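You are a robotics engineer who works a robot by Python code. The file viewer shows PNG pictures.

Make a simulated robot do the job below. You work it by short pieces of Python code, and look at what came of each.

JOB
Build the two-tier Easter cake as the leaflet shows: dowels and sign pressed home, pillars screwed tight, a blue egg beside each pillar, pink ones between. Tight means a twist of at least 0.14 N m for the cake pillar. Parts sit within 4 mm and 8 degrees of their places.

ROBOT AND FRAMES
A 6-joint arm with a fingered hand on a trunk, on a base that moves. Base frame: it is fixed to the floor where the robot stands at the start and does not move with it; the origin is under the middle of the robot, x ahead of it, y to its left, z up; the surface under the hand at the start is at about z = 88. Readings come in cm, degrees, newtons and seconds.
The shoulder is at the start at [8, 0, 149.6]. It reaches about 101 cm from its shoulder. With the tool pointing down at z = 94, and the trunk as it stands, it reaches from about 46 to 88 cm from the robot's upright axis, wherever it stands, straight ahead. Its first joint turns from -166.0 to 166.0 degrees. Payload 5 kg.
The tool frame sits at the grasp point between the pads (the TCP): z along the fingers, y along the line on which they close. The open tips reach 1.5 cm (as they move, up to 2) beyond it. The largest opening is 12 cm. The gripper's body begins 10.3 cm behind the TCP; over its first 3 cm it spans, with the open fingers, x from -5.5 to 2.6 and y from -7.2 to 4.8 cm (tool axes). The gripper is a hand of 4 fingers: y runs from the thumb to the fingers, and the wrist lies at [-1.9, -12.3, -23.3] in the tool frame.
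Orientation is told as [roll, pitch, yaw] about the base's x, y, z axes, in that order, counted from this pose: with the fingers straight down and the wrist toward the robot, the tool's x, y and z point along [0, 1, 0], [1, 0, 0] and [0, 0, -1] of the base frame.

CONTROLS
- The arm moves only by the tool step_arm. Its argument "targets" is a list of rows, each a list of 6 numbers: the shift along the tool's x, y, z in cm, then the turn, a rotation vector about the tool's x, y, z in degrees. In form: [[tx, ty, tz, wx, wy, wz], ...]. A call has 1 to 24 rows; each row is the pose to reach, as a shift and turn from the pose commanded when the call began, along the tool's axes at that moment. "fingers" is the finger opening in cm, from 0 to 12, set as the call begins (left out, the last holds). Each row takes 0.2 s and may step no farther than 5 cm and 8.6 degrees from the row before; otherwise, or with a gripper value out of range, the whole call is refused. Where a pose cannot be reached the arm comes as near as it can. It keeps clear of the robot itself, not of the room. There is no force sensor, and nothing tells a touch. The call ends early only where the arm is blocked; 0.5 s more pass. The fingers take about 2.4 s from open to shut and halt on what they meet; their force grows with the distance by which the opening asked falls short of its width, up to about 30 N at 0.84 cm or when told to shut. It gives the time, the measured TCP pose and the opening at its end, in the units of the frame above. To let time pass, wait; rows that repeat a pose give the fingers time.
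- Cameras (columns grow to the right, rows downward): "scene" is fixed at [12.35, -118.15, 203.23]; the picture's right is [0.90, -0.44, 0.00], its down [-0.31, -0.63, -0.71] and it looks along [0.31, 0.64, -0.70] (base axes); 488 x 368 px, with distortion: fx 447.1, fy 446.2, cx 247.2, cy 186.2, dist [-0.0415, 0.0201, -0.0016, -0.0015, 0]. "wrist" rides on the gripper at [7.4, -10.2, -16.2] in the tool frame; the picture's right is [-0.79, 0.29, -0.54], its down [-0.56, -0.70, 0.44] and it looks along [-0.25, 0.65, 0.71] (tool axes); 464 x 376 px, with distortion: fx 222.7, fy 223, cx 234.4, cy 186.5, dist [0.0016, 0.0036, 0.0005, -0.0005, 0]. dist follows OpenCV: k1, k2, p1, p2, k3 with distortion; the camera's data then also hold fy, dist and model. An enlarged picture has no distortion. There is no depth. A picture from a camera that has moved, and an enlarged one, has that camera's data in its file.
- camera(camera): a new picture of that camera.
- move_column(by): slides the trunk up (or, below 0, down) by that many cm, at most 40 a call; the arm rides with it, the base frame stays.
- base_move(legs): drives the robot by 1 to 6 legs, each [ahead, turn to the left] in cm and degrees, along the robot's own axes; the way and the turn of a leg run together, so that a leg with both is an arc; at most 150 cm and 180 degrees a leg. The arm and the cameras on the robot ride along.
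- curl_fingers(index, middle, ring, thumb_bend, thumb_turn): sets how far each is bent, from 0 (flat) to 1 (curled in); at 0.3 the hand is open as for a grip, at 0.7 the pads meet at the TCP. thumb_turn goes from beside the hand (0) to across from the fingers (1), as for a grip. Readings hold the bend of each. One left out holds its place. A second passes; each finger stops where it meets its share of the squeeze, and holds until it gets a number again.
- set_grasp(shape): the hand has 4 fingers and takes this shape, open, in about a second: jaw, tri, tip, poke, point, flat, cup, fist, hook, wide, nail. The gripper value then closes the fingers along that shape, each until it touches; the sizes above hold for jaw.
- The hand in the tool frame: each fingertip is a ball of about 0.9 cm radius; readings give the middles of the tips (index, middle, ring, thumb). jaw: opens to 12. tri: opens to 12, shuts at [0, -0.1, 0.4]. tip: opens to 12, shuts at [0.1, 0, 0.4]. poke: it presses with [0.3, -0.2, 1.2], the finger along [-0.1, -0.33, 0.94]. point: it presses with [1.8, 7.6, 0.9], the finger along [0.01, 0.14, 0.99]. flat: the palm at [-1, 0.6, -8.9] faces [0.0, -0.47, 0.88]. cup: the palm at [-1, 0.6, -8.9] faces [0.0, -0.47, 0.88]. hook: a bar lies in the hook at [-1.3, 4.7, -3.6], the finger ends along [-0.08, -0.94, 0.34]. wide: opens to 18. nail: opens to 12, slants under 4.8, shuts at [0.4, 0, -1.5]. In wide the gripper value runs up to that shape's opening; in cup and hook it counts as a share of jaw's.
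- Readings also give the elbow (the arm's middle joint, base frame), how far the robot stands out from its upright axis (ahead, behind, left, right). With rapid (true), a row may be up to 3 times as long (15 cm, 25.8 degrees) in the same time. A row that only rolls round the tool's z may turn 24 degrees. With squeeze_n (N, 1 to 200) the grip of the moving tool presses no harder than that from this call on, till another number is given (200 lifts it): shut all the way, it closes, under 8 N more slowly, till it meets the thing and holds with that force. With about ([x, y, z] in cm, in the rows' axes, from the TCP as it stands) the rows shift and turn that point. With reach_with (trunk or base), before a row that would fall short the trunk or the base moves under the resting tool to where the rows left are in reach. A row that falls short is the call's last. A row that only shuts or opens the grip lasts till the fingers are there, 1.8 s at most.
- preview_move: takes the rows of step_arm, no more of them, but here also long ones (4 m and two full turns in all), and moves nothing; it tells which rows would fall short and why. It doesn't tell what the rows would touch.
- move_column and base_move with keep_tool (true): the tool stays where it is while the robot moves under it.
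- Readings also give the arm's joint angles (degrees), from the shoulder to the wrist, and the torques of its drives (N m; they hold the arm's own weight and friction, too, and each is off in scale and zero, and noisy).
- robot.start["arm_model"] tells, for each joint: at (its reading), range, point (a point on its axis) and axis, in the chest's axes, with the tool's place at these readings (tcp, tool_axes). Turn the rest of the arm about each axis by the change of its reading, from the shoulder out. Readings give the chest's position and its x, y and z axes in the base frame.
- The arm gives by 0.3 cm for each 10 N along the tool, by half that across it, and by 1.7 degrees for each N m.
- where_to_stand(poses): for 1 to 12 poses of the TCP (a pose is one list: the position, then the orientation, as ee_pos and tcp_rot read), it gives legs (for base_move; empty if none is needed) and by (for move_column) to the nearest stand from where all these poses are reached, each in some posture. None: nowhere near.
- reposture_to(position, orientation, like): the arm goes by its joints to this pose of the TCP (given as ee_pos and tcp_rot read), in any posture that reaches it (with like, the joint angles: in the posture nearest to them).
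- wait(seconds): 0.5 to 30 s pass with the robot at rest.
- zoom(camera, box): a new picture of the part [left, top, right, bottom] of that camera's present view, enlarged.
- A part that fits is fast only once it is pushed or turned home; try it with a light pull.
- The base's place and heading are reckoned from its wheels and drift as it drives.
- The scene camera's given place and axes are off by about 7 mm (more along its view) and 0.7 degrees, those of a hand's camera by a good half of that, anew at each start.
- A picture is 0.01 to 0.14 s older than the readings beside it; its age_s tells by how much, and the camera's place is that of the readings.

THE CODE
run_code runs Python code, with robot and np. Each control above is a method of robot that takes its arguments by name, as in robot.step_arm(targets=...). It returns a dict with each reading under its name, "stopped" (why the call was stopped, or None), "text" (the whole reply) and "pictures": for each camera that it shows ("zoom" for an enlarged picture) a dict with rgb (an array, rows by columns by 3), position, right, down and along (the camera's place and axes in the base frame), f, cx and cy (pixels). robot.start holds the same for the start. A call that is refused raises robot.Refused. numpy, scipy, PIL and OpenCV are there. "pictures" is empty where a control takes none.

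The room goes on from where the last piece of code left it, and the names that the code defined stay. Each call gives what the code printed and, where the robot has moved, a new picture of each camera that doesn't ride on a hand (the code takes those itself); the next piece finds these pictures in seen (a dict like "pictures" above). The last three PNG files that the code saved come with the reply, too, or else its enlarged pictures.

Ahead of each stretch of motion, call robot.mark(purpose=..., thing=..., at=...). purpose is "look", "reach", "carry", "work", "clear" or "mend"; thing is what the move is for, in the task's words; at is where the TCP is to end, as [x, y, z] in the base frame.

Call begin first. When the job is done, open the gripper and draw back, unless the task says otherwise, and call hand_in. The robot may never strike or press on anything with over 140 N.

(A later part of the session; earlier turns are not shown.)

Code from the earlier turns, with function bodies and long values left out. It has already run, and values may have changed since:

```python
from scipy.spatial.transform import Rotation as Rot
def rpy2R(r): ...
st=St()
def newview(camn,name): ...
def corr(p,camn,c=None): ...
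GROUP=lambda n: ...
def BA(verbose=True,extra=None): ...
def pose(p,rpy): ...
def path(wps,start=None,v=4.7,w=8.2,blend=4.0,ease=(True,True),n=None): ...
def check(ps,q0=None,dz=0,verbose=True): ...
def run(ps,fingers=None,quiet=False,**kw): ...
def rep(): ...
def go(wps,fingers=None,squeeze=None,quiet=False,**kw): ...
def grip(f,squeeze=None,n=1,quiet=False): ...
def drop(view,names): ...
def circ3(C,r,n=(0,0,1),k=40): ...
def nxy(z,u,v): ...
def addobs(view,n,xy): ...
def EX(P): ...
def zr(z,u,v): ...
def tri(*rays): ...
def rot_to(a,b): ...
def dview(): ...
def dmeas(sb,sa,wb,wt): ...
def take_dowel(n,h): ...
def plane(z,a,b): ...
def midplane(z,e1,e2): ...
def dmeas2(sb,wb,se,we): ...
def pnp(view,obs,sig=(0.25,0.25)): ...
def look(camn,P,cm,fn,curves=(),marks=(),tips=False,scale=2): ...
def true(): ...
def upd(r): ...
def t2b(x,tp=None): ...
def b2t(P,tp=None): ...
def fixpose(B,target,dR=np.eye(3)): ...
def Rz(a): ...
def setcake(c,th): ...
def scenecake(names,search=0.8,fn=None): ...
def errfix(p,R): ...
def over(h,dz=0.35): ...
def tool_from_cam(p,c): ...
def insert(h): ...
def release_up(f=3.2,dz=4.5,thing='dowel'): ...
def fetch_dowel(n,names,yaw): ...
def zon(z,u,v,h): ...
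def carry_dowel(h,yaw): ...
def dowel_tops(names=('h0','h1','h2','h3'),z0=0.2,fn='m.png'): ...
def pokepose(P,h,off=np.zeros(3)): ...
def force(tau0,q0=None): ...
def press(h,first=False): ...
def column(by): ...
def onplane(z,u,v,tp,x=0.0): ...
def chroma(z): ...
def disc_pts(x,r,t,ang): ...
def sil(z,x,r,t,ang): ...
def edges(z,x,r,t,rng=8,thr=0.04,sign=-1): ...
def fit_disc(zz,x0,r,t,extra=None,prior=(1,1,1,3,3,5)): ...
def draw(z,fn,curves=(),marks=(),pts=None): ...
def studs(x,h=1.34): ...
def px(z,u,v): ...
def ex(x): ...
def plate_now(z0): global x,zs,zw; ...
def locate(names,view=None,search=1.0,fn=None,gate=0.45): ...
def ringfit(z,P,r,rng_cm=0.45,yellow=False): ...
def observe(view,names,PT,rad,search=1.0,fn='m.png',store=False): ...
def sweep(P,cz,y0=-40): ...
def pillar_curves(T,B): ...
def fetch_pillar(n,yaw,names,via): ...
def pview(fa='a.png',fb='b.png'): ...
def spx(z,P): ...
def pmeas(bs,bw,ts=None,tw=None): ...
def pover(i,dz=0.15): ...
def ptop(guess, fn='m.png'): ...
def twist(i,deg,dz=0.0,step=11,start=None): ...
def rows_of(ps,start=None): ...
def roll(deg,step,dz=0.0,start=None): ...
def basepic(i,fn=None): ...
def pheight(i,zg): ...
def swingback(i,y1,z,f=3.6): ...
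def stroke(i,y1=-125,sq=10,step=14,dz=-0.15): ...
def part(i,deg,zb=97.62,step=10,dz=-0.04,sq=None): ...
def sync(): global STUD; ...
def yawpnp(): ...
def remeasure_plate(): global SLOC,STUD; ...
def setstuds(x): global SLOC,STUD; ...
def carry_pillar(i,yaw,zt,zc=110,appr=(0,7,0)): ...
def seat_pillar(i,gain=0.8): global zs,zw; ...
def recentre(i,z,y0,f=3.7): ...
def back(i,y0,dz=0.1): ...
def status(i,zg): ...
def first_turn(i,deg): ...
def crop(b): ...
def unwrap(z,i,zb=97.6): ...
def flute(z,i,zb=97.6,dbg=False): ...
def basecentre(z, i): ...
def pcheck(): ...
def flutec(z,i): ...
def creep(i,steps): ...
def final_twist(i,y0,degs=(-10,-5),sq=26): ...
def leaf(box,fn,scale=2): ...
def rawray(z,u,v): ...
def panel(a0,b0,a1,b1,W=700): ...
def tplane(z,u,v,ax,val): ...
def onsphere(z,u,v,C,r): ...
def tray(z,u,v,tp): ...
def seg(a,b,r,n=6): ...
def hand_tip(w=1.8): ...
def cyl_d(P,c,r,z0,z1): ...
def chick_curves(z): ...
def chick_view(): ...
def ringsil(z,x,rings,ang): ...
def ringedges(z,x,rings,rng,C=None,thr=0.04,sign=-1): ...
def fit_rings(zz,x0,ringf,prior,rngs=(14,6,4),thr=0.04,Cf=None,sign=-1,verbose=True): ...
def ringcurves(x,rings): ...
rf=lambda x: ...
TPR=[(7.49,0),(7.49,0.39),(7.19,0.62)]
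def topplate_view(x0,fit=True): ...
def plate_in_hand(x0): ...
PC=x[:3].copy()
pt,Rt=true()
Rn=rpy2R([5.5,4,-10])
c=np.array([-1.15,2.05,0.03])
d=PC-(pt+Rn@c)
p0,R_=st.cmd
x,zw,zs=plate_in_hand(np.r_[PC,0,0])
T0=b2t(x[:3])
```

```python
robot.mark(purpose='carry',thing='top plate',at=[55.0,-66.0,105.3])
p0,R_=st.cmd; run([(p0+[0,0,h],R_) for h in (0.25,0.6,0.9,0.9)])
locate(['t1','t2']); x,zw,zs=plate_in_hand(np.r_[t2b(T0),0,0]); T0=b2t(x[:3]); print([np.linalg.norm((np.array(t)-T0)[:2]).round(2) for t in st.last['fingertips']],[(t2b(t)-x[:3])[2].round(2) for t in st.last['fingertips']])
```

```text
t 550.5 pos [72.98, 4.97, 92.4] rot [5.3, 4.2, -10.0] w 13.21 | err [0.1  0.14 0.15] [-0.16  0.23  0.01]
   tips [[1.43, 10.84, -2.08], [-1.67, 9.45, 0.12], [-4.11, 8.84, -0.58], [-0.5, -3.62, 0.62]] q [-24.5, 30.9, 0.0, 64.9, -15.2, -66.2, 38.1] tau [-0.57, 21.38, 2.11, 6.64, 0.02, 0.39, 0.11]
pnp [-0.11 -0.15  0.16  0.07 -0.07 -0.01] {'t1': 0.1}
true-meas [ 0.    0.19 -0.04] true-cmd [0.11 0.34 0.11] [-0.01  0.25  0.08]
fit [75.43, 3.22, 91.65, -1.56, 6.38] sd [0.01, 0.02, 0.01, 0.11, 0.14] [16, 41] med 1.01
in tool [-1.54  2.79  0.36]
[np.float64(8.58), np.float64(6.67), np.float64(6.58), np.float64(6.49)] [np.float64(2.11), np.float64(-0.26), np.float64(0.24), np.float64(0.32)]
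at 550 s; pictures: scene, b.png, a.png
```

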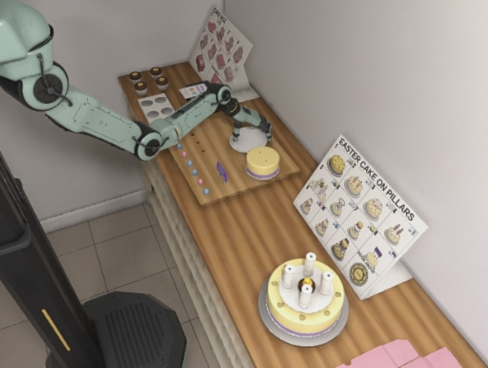

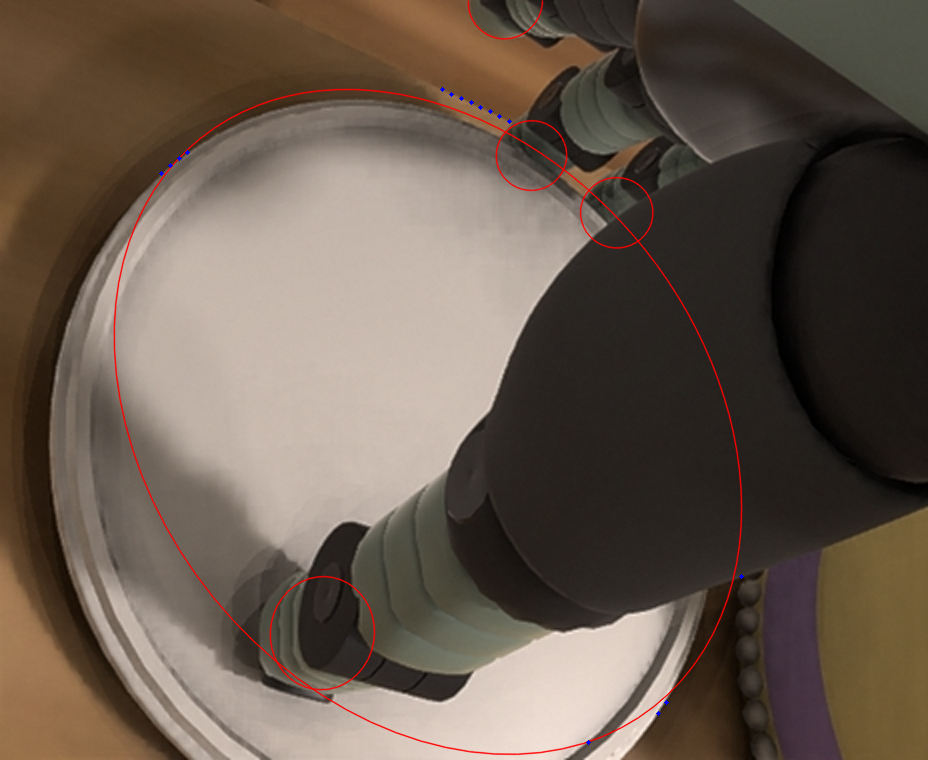

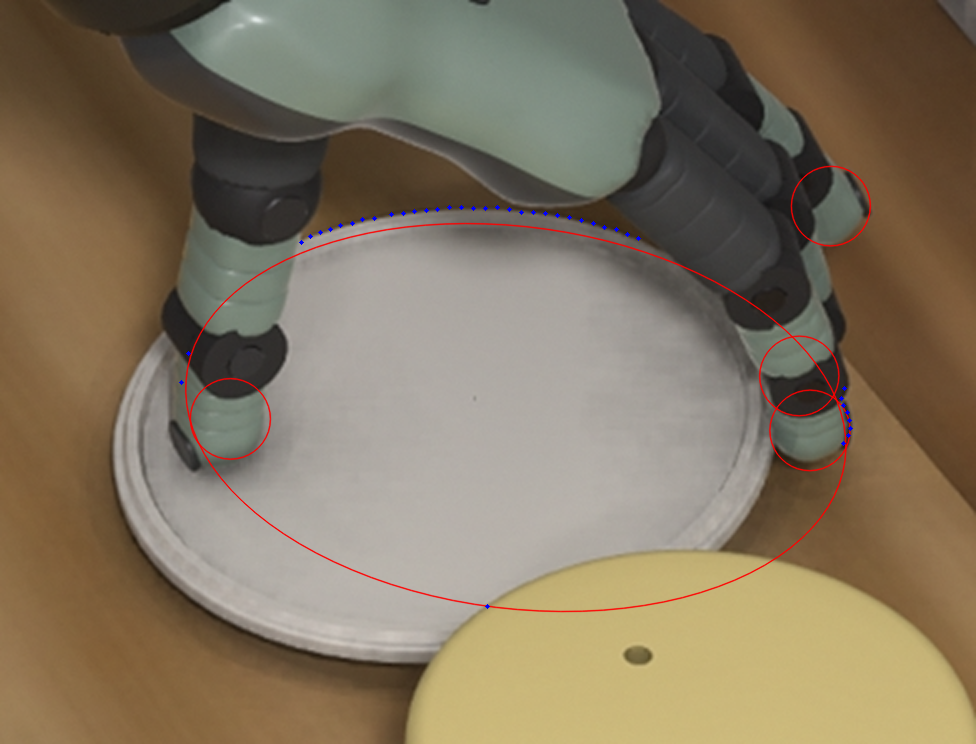

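```python
robot.mark(purpose='mend',thing='top plate',at=(st.cmd[0]+[0,0,3]).round(1).tolist())
p0,R_=st.cmd; run([(p0+[0,0,h],R_) for h in (1.5,3.0)])
upd(robot.curl_fingers(middle=0.12,ring=0.11,thumb_bend=0.33)); print(st.last['fingertips'],st.last['bend'])
locate(['t1','t2'])
zs=look('scene',[73,3.5,91.5],12,'a.png'); zw=look('wrist',[73,3.5,91.5],12,'b.png')
```

```text
t 551.4 pos [72.71, 4.97, 95.27] rot [5.3, 4.0, -10.0] w 12.75 | err [-0.17  0.14  0.02] [-0.2   0.03  0.01]
   tips [[1.43, 10.84, -2.08], [-1.53, 8.79, 0.38], [-4.15, 8.29, -0.4], [-0.45, -3.1, 0.71]] q [-24.6, 30.6, 0.0, 70.1, -14.8, -70.9, 36.9] tau [-0.32, 24.12, 2.15, 9.97, -0.18, 1.0, 0.27]
[[1.43, 10.84, -2.08], [-1.37, 10.65, -0.59], [-3.88, 10.21, -1.43], [0.12, -6.17, 0.39]] [0.06, 0.12, 0.11, 0.32, 0.99]
pnp [-0.26 -0.16  0.05  0.02 -0.01  0.03] {'t1': 1.0, 't2': 0.8}
true-meas [ 0.06  0.35 -0.01] true-cmd [-0.09  0.51  0.03] [-0.02  0.13  0.07]
at 553 s; pictures: scene, a.png, b.png
```

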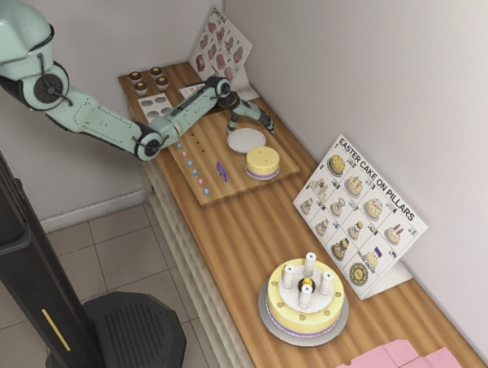

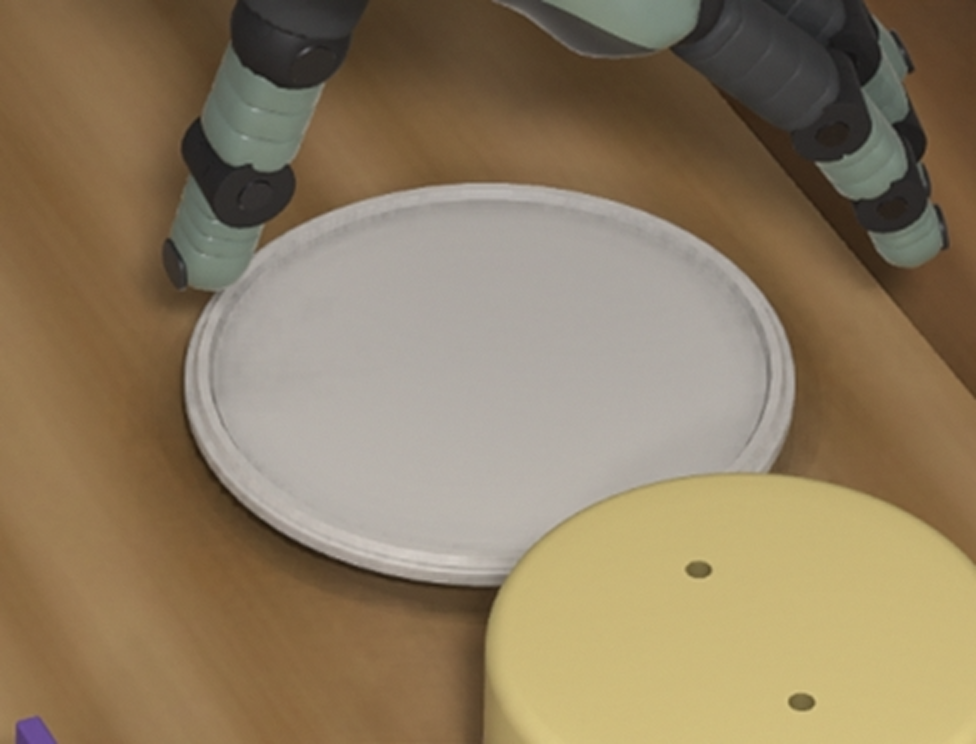

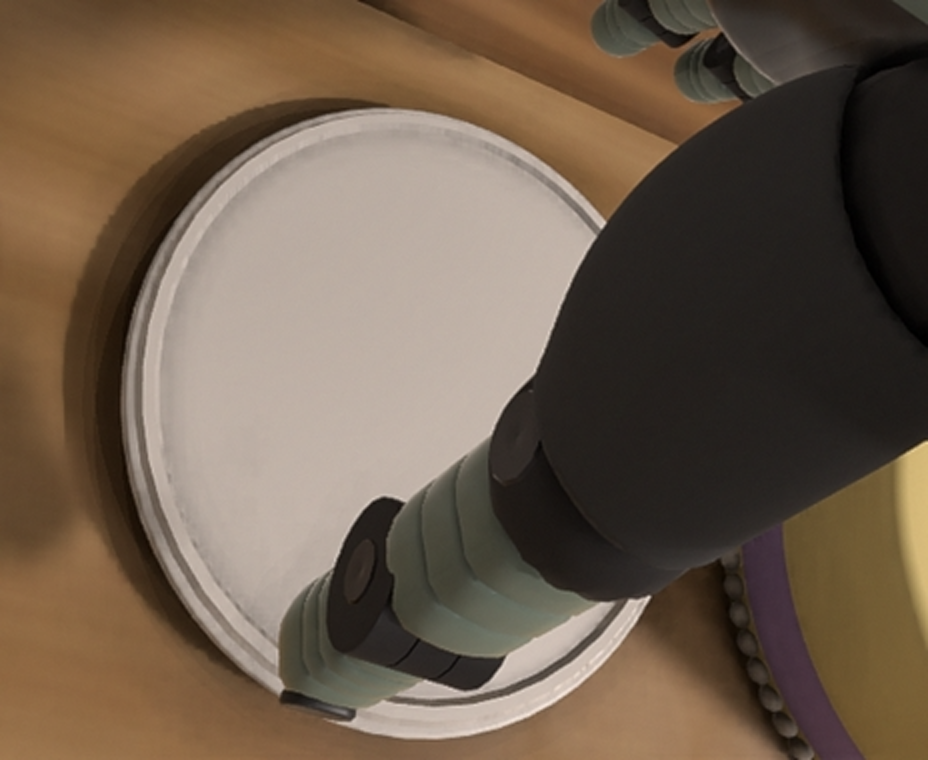

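```python
upd(robot.curl_fingers(middle=0.092,ring=0.088,thumb_bend=0.3)); print(st.last['fingertips'],st.last['bend'])
locate(['t1','t2']); x,zw,zs=plate_in_hand(np.r_[72.9,3.4,90.8,0,0]); PC=x[:3].copy()
pt,Rt=true(); Rn=rpy2R([12,2.2,-10])
T={'th':np.array([-0.3,-5.95,0.5]),'mid':np.array([-1.5,10.4,-0.42]),'ring':np.array([-4.0,9.85,-1.17])}
c=np.array([-1.4,2.12,0.0]); c[2]=0; h=min((Rn@(T[k]-c))[2] for k in ('th','mid')); c[2]=(0.02-h)/-Rn[2,2]
print(c,{k:(Rn@(t-c))[2].round(2) for k,t in T.items()})
d=PC-(pt+Rn@c); print(d); p0,R_=st.cmd; p1=p0+d
run(path([(p1+[0,0,1.9],Rn)],v=1.2,w=4)+[(p1+[0,0,1.9],Rn)],squeeze_n=8)
locate(['t1','t2']); x,zw,zs=plate_in_hand(np.r_[PC,0,0]); PC=x[:3].copy(); pt,Rt=true(); d=PC-(pt+Rt@c); print(d,[np.linalg.norm((t2b(t)-PC)[:2]).round(2) for t in st.last['fingertips']])
```

```text
[[1.43, 10.84, -2.08], [-1.43, 11.23, -0.99], [-3.97, 10.59, -1.79], [0.13, -6.96, 0.18]] [0.06, 0.09, 0.08, 0.32, 1.0]
pnp [-0.26 -0.16  0.05  0.02 -0.01  0.03] {'t1': 1.0, 't2': 0.8}
true-meas [0.06 0.35 0.  ] true-cmd [-0.1   0.51  0.03] [-0.02  0.14  0.07]
fit [73.14, 4.04, 90.61, -0.1, -0.58] sd [0.0, 0.0, 0.01, 0.05, 0.05] [89, 133] med 0.67
in tool [-1.65  0.92  4.48]
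[-1.4         2.12       -0.03029444] {'th': np.float64(0.02), 'mid': np.float64(0.04), 'ring': np.float64(0.28)}
[-1.47329521  0.42273321 -4.32663193]
t 554.8 pos [71.36, 5.52, 92.97] rot [11.8, 2.3, -9.9] w 16.46 | err [-0.04  0.27  0.15] [-0.18  0.13  0.11]
   tips [[1.43, 10.84, -2.08], [-1.43, 11.23, -0.99], [-3.97, 10.59, -1.79], [0.03, -7.03, 0.24]] q [-23.7, 25.3, 0.0, 73.3, -11.1, -63.9, 38.9] tau [0.22, 22.34, 1.62, 9.14, -0.17, 1.13, 0.18]
true-meas [ 0.07 -0.13 -0.03] true-cmd [0.03 0.14 0.12] [-0.22  0.1   0.03]
fit [72.99, 3.62, 90.95, 0.11, -0.27] sd [0.0, 0.0, 0.0, 0.04, 0.04] [94, 126] med 0.65
in tool [-1.84  1.92  1.58]
[-0.28085689 -0.05447256 -1.65341454] [np.float64(9.41), np.float64(9.41), np.float64(9.21), np.float64(9.01)]
at 555 s; pictures: scene, b.png, a.png
```

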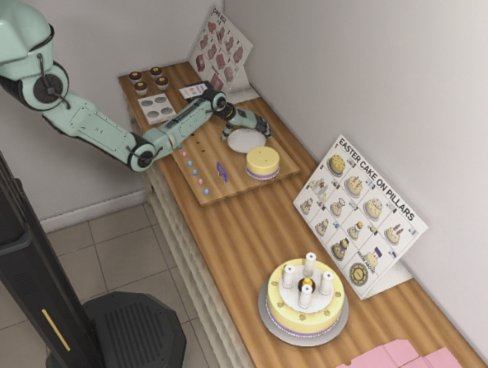

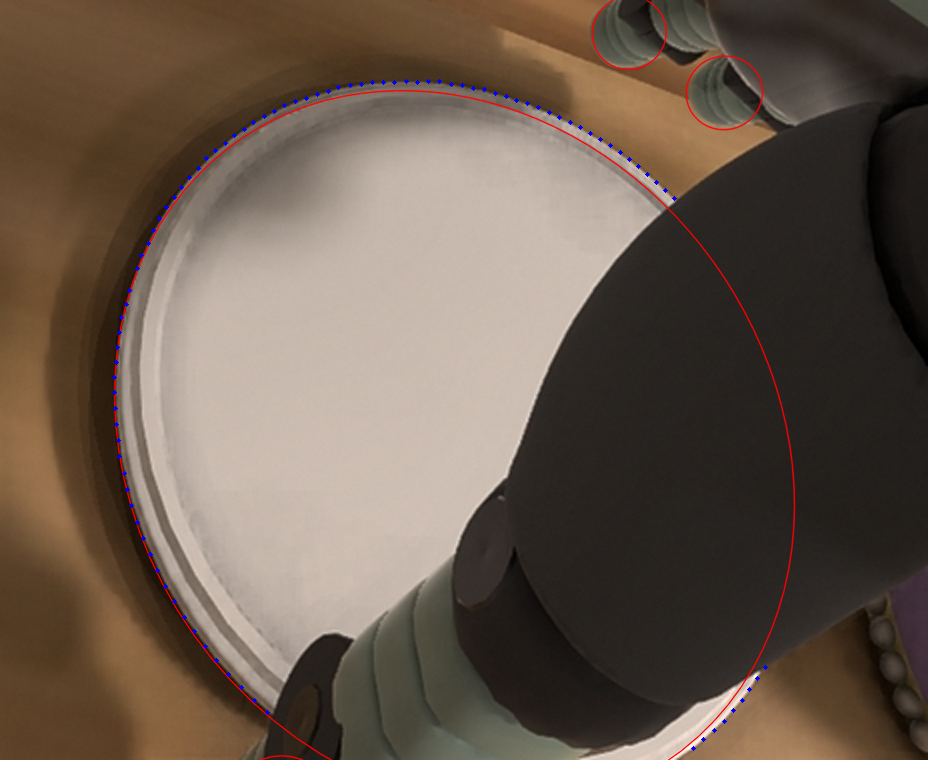

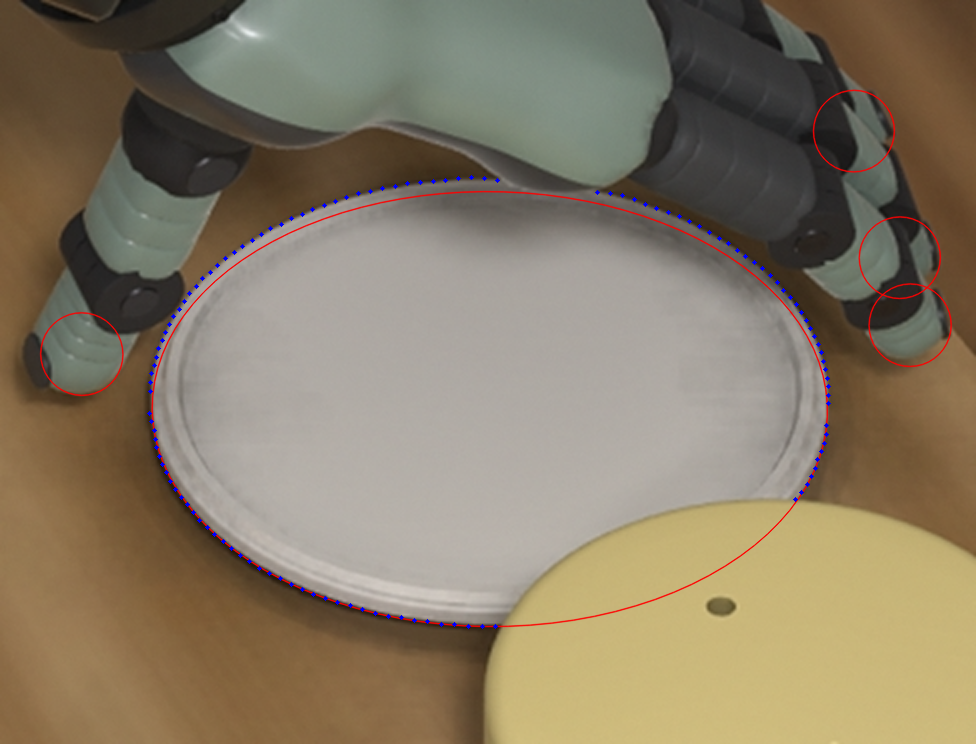

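```python
def plate_tool(x0,fn=True):
    xw,xs,zw,zs=topplate_view(np.r_[x0[:2],90.87,0,0]); T0=b2t(xw[:3]); Rt=true()[1]
    print('in tool',T0.round(2),'radial',[float(np.linalg.norm((Rt@(np.array(t)-T0))[:2]).round(2)) for t in st.last['fingertips']],'h',[float((Rt@(np.array(t)-T0))[2].round(2)) for t in st.last['fingertips']]); return xw,xs,T0
xw,xs,T0=plate_tool(PC); d=true()[1]@(T0-c); print(d)
p0,R_=st.cmd; run(path([(p0+d,R_)],v=0.7)+[(p0+d,R_)])
xw,xs,T0=plate_tool(xs); print({k:(true()[1]@(t-T0))[2].round(2) for k,t in T.items()})
```

```text
fit [73.01, 3.62, 90.97, 0.0, 0.0] sd [0.0, 0.0, 0.01, 0.01, 0.01] [95] med 0.43
fit [73.01, 3.72, 90.87, -0.0, -0.24] sd [0.0, 0.0, 0.0, 0.01, 0.04] [125] med 0.5
in tool [-1.82  1.94  1.56] radial [9.38, 9.38, 9.19, 9.03] h [3.87, 2.2, 2.49, 2.02]
[-0.25532785 -0.0482174  -1.63040399]
t 556.0 pos [71.17, 5.31, 91.28] rot [11.8, 2.3, -9.9] w 16.46 | err [0.02 0.11 0.09] [-0.18  0.13  0.11]
   tips [[1.43, 10.84, -2.08], [-1.43, 11.23, -0.99], [-3.97, 10.59, -1.79], [0.03, -7.03, 0.24]] q [-23.8, 24.9, 0.0, 71.3, -11.4, -61.5, 39.5] tau [-1.13, 21.9, 1.67, 9.46, -0.24, 1.06, 0.27]
fit [72.78, 3.73, 90.88, 0.0, 0.01] sd [0.0, 0.0, 0.01, 0.01, 0.01] [95] med 0.56
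fit [72.99, 3.68, 90.87, 0.0, -0.0] sd [0.0, 0.01, 0.0, 0.01, 0.01] [63] med 0.55
in tool [-1.32  1.87  0.06] radial [9.34, 9.4, 9.25, 8.99] h [2.29, 0.63, 0.91, 0.45]
{'th': np.float64(0.09), 'mid': np.float64(0.09), 'ring': np.float64(0.33)}
at 556 s; pictures: scene, b.png, a.png
```

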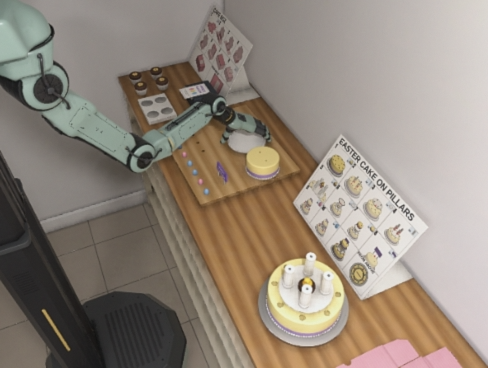

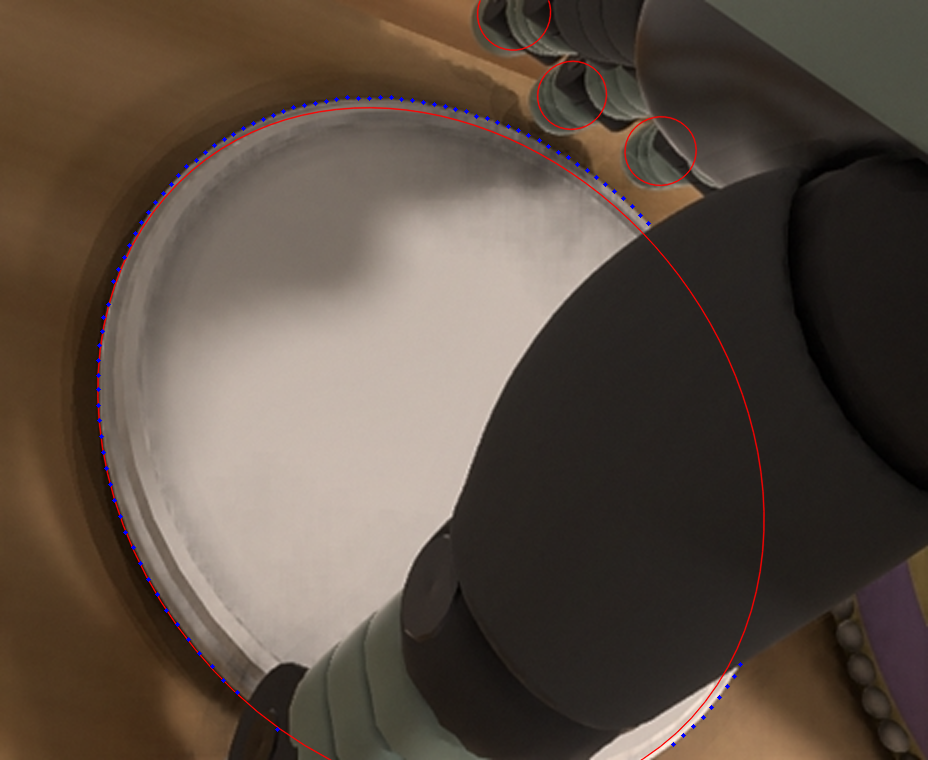

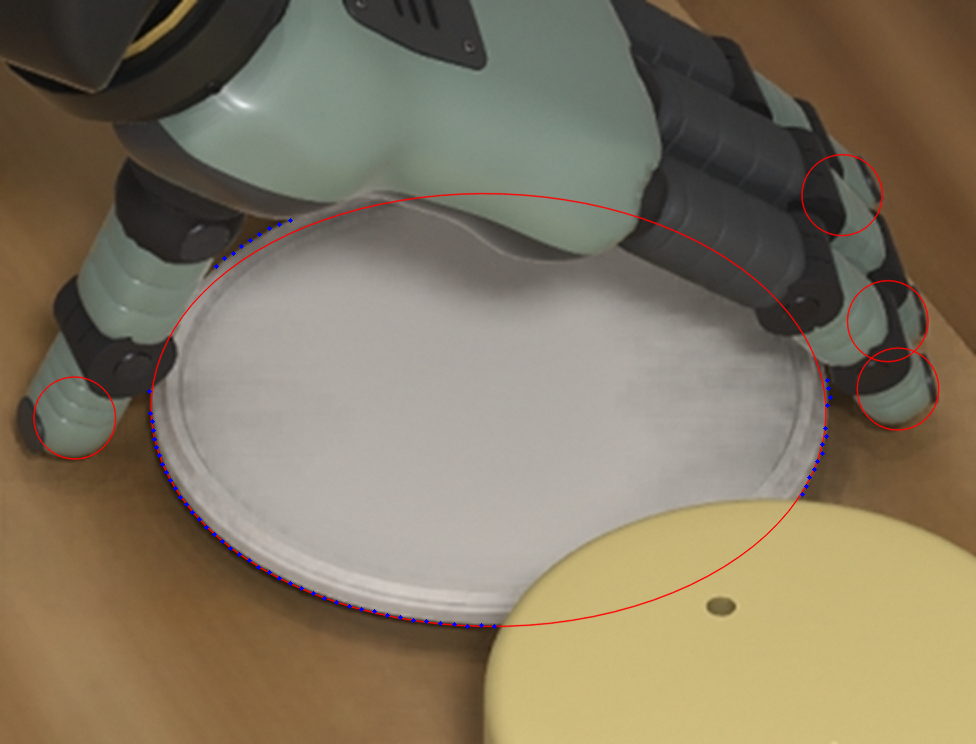

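```python
p0,R_=st.cmd; d=R_@np.array([0,-0.25,0]); d[2]=-0.06
run([(p0+d,R_)]*2,quiet=True)
upd(robot.curl_fingers(middle=0.45,ring=0.45,thumb_bend=0.62)); print(st.last['fingertips'],st.last['bend'],st.last['joint torques'],st.last['ee_pos']-st.cmd[0])
xw,xs,T0=plate_tool(xs)
```

```text
[[1.43, 10.84, -2.08], [-1.59, 10.45, -0.46], [-3.86, 9.84, -1.29], [-0.2, -5.89, 0.5]] [0.06, 0.13, 0.13, 0.22, 1.0] [-1.58, 21.91, 1.69, 9.34, -0.16, 1.07, 0.28] [-0.03169233  0.25415211  0.14001094]
fit [72.88, 3.8, 90.91, 0.0, 0.01] sd [0.0, 0.0, 0.01, 0.01, 0.01] [90] med 0.54
fit [72.93, 3.79, 90.87, -0.0, -0.0] sd [0.0, 0.01, 0.0, 0.01, 0.01] [49] med 0.41
in tool [-1.36  2.29 -0.01] radial [8.95, 8.18, 8.04, 8.28] h [2.26, 0.07, 0.44, 0.07]
at 558 s; pictures: scene, b.png, a.png
```

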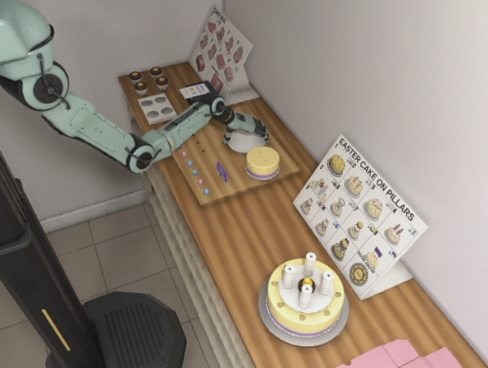

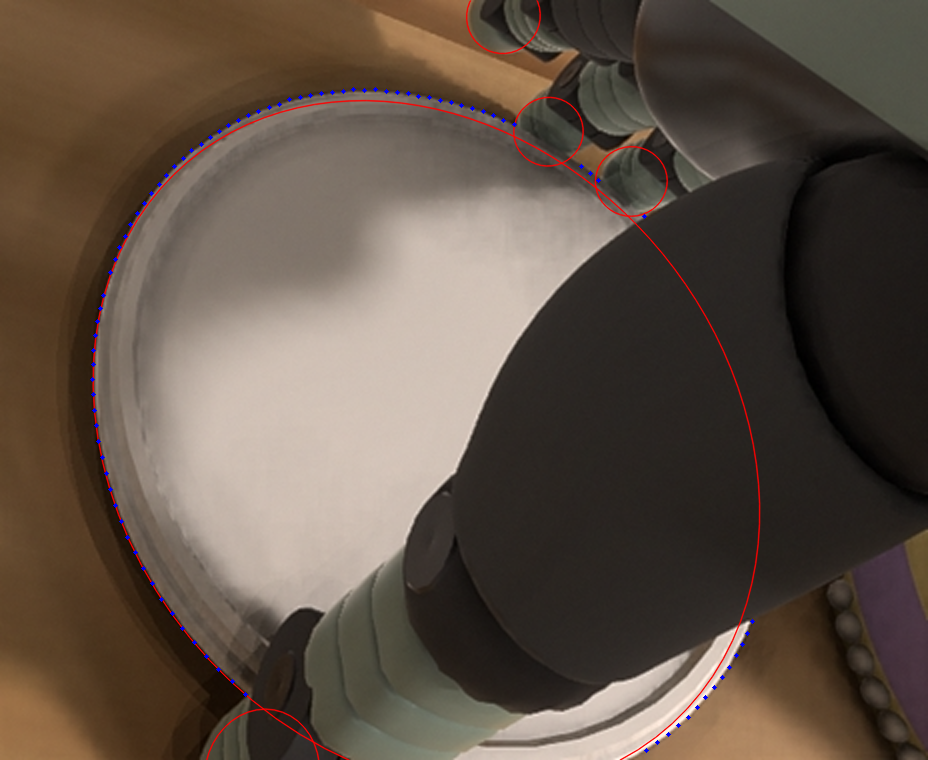

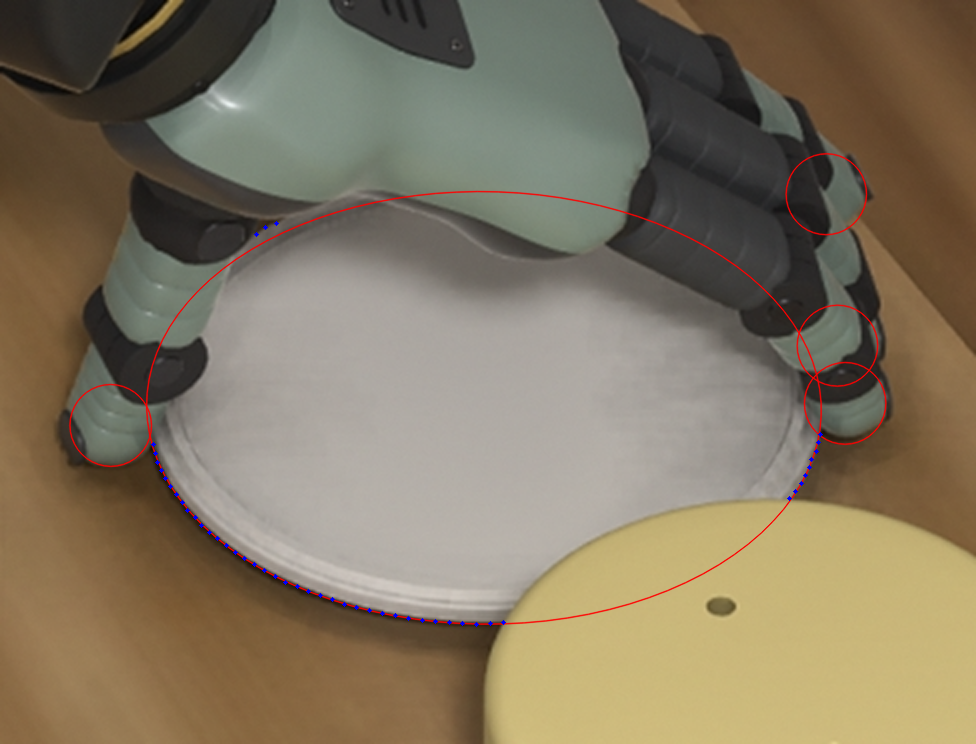

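```python
robot.mark(purpose='carry',thing='top plate',at=[54.5,-66.0,105.5])
p0,R_=st.cmd; run([(p0+[0,0,h],R_) for h in (0.2,0.45,0.6)])
def plate_held(T0,n0=None):
    zw=look('wrist',t2b(T0),10,None); zs=look('scene',t2b(T0)+[0,0,1],11,None)
    tl=[0,0] if n0 is None else n0
    x,E=fit_rings([zw],np.r_[t2b(T0),tl],lambda x:TPR,[0.5,0.5,0.5,1,1],thr=0.025)
    xs,Es=fit_rings([zs],x,lambda x:TPR,[0.5,0.5,0.01,3,3],thr=0.025)
    draw(zw,'b.png',curves=ringcurves(x,TPR)[:1],pts=E[0][:,1:]); draw(zs,'a.png',curves=ringcurves(xs,TPR)[:1],pts=Es[0][:,1:])
    T=b2t(x[:3]); print('in tool',T.round(2)); return x,xs,T,zw,zs
x,xs,T1,zw,zs=plate_held(T0)
```

```text
t 558.8 pos [70.9, 5.43, 91.7] rot [11.8, 2.4, -9.9] w 15.45 | err [-0.    0.18 -0.03] [-0.16  0.23  0.11]
   tips [[1.43, 10.84, -2.08], [-1.51, 10.38, -0.51], [-3.86, 9.84, -1.29], [-0.28, -5.91, 0.36]] q [-24.0, 24.6, 0.0, 72.5, -11.4, -62.5, 39.5] tau [-0.32, 23.85, 2.34, 9.03, -0.12, 1.3, 0.13]
fit [72.93, 3.82, 91.27, 2.27, 0.15] sd [0.01, 0.0, 0.01, 0.14, 0.08] [90] med 0.51
fit [72.85, 3.77, 91.27, 1.73, -0.72] sd [0.01, 0.02, 0.01, 0.18, 0.14] [50] med 0.38
in tool [-1.28  2.29  0.07]
at 559 s; pictures: scene, b.png, a.png
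```

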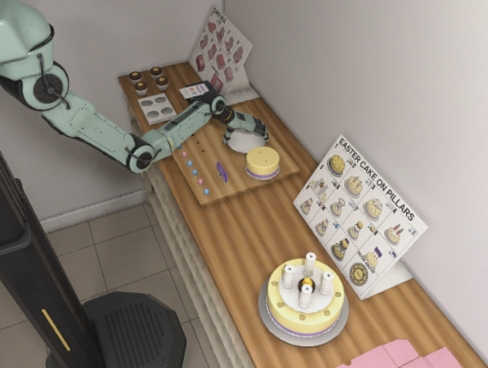

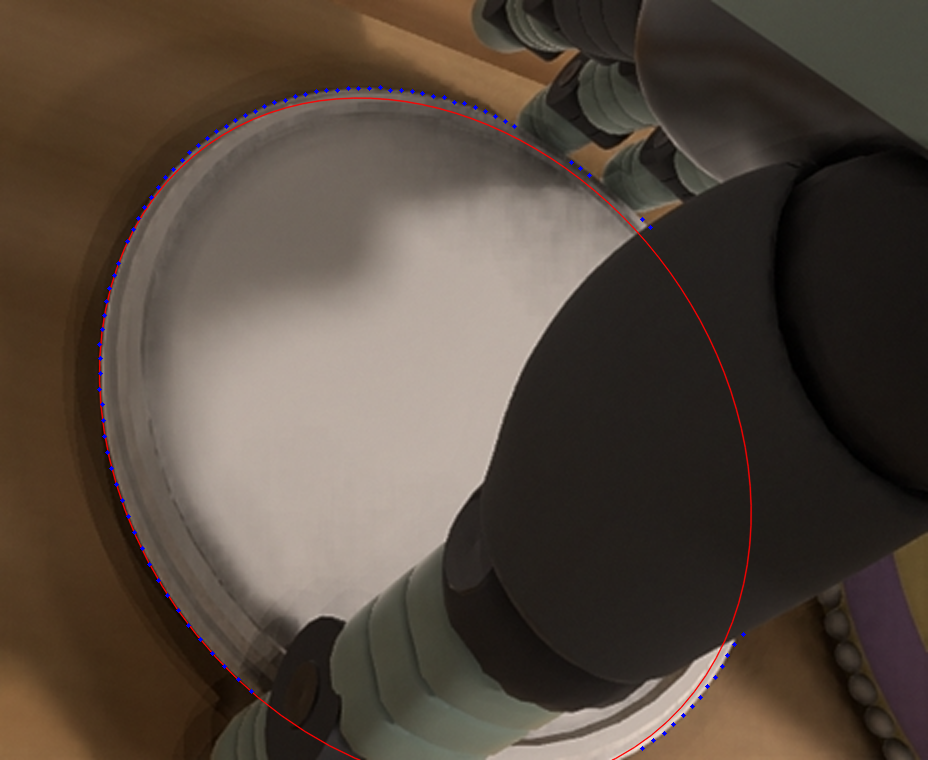

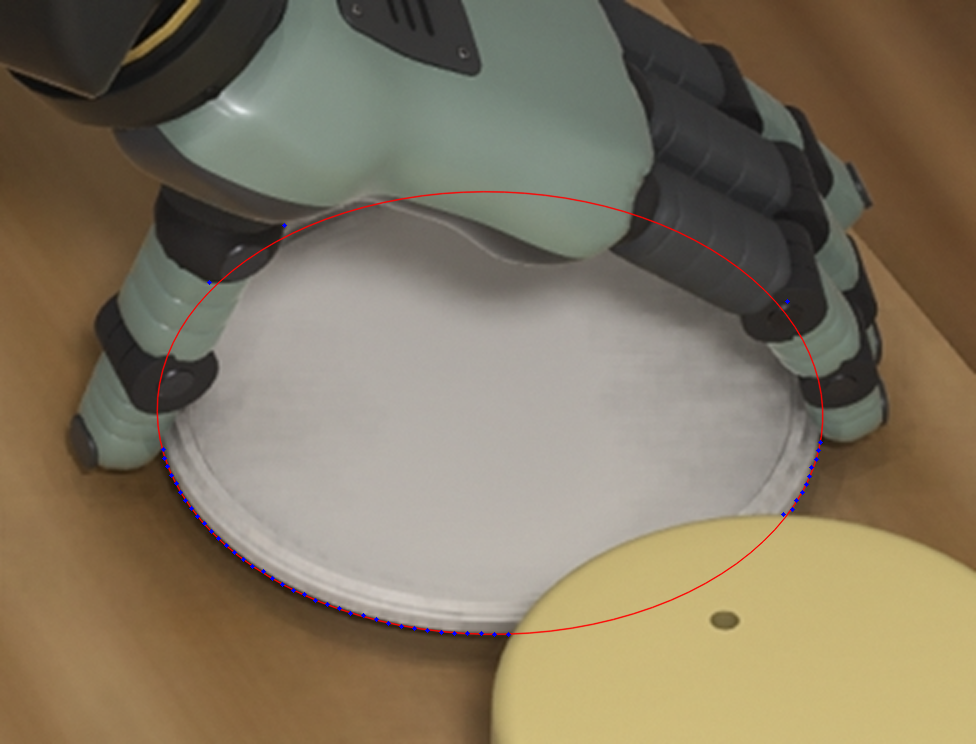

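```python
for k in range(2):
    upd(robot.wait(seconds=1.0)); print(st.last['fingertips'],st.last['bend'])
    x,xs,T1,zw,zs=plate_held(T1,x[3:5])
```

```text
[[1.43, 10.84, -2.08], [-1.51, 10.38, -0.51], [-3.86, 9.84, -1.29], [-0.28, -5.91, 0.36]] [0.06, 0.13, 0.13, 0.14, 1.0]
fit [72.82, 3.66, 91.17, 2.5, 0.21] sd [0.01, 0.0, 0.01, 0.15, 0.08] [89] med 0.52
fit [72.89, 3.84, 91.17, 2.02, -0.35] sd [0.02, 0.02, 0.01, 0.16, 0.21] [51] med 0.49
in tool [-1.38  2.33  0.12]
[[1.43, 10.84, -2.08], [-1.51, 10.38, -0.51], [-3.86, 9.84, -1.29], [-0.28, -5.91, 0.36]] [0.06, 0.13, 0.13, 0.14, 1.0]
fit [72.84, 3.66, 91.18, 2.36, 0.1] sd [0.01, 0.0, 0.01, 0.15, 0.08] [91] med 0.53
fit [72.89, 3.82, 91.18, 1.8, -0.34] sd [0.01, 0.02, 0.01, 0.11, 0.14] [50] med 0.09
in tool [-1.39  2.33  0.11]
at 561 s; pictures: scene, b.png, a.png
```

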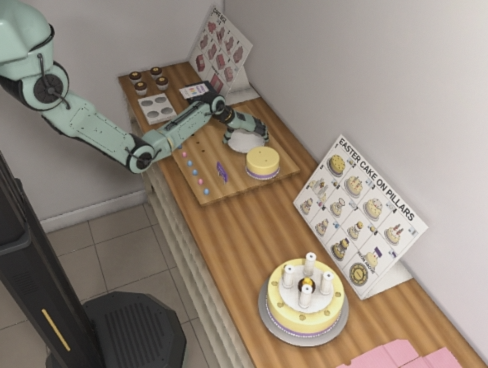

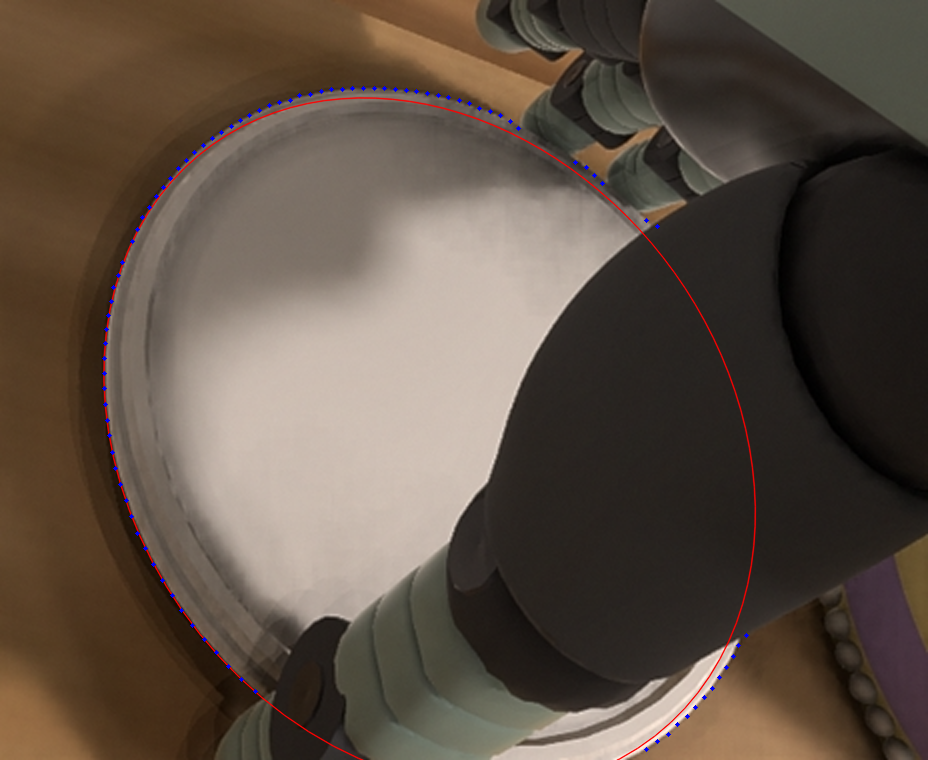

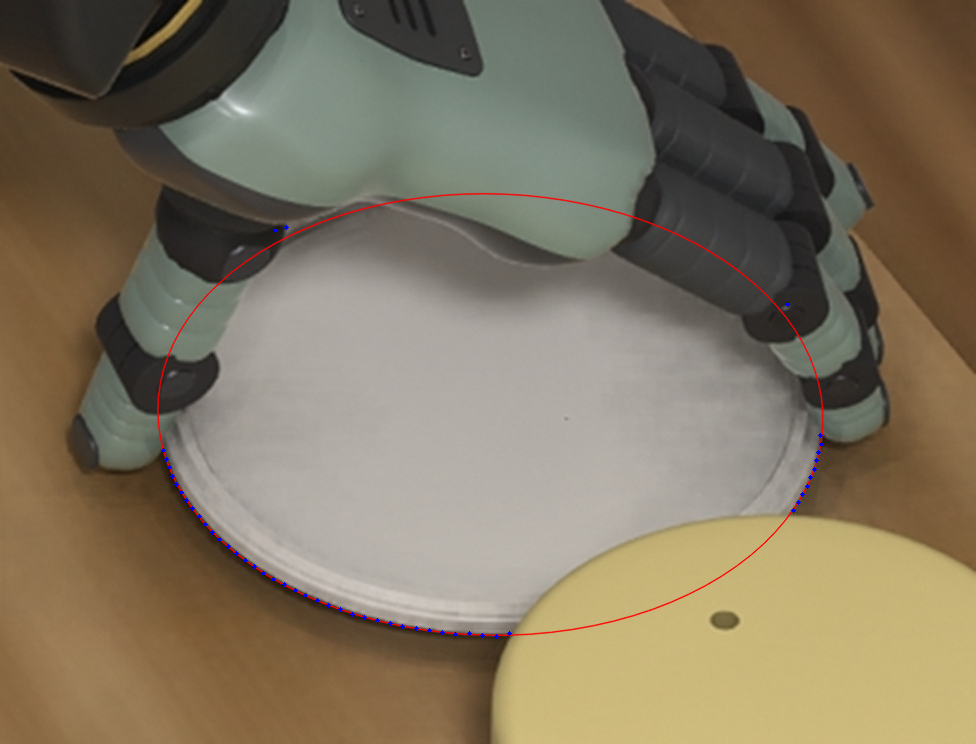

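```python
def about(P,dR,shift,start=None):
    p,R=start or st.cmd; return (P+dR@(p-P)+shift,dR@R)
dR=Rot.from_rotvec(np.array([0.9,-0.44,0])*-26,degrees=True).as_matrix()
p0,R_=st.cmd; Pc=p0+R_@T1; UP=(p0+[0,0,1.2],R_)
tp=about(Pc,dR,np.array([0,0,5.0]))
ps=path([UP,tp],v=1.2,w=5,blend=1.0); check(ps)
nT=true()[1].T@Rot.from_rotvec([x[3],x[4],0],degrees=True).as_matrix()[:,2]; print(nT)
a=np.linspace(0,2*np.pi,40); rim=np.stack([7.5*np.cos(a),7.5*np.sin(a),0*a],1); Mt=rot_to(np.array([0,0,1.]),nT)
print([round(float((p+(T1+rim@Mt.T)@R.T)[:,2].min()),1) for p,R in ps])
robot.mark(purpose='look',thing='top plate',at=tp[0].round(1).tolist())
run(ps+ps[-1:])
def tilt_of(n): r=Rot.from_matrix(rot_to(np.array([0,0,1.]),n)).as_rotvec(degrees=True); return r[:2]
x,xs,T2,zw,zs=plate_held(T1,tilt_of(true()[1]@nT)); print(tilt_of(true()[1]@nT))
zpk=look('scene',t2b(T2)+[-2,-4.5,1],6,'c.png')
```

```text
check rows 8 err 0.01 margin 32 elbow z 114 maxdq 4 q [-30.  40.  57. -27. -83.  37.]
[ 0.16476419 -0.033012   -0.98578039]
[91.5, 92.7, 92.8, 92.9, 93.0, 93.1, 93.2, 93.2]
t 562.7 pos [70.94, 5.69, 96.3] rot [-13.6, 8.8, -12.4] w 15.44 | err [-0.03  0.31 -0.1 ] [-0.33 -0.09  0.15]
   tips [[1.43, 10.84, -2.08], [-1.51, 10.38, -0.51], [-3.86, 9.84, -1.29], [-0.28, -5.91, 0.36]] q [-30.6, 40.1, 0.0, 56.6, -27.5, -82.9, 37.1] tau [-0.56, 27.21, 1.87, 9.31, -0.87, 0.7, 0.27]
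fit [72.89, 3.8, 96.28, -20.54, 12.05] sd [0.01, 0.01, 0.01, 0.18, 0.1] [90] med 0.64
fit [72.85, 3.84, 96.28, -20.42, 10.68] sd [0.01, 0.01, 0.01, 0.03, 0.03] [132] med 0.62
in tool [-1.47  2.29  0.01]
[-21.21815308  11.1917116 ]
at 563 s; pictures: scene, b.png, a.png, c.png
```

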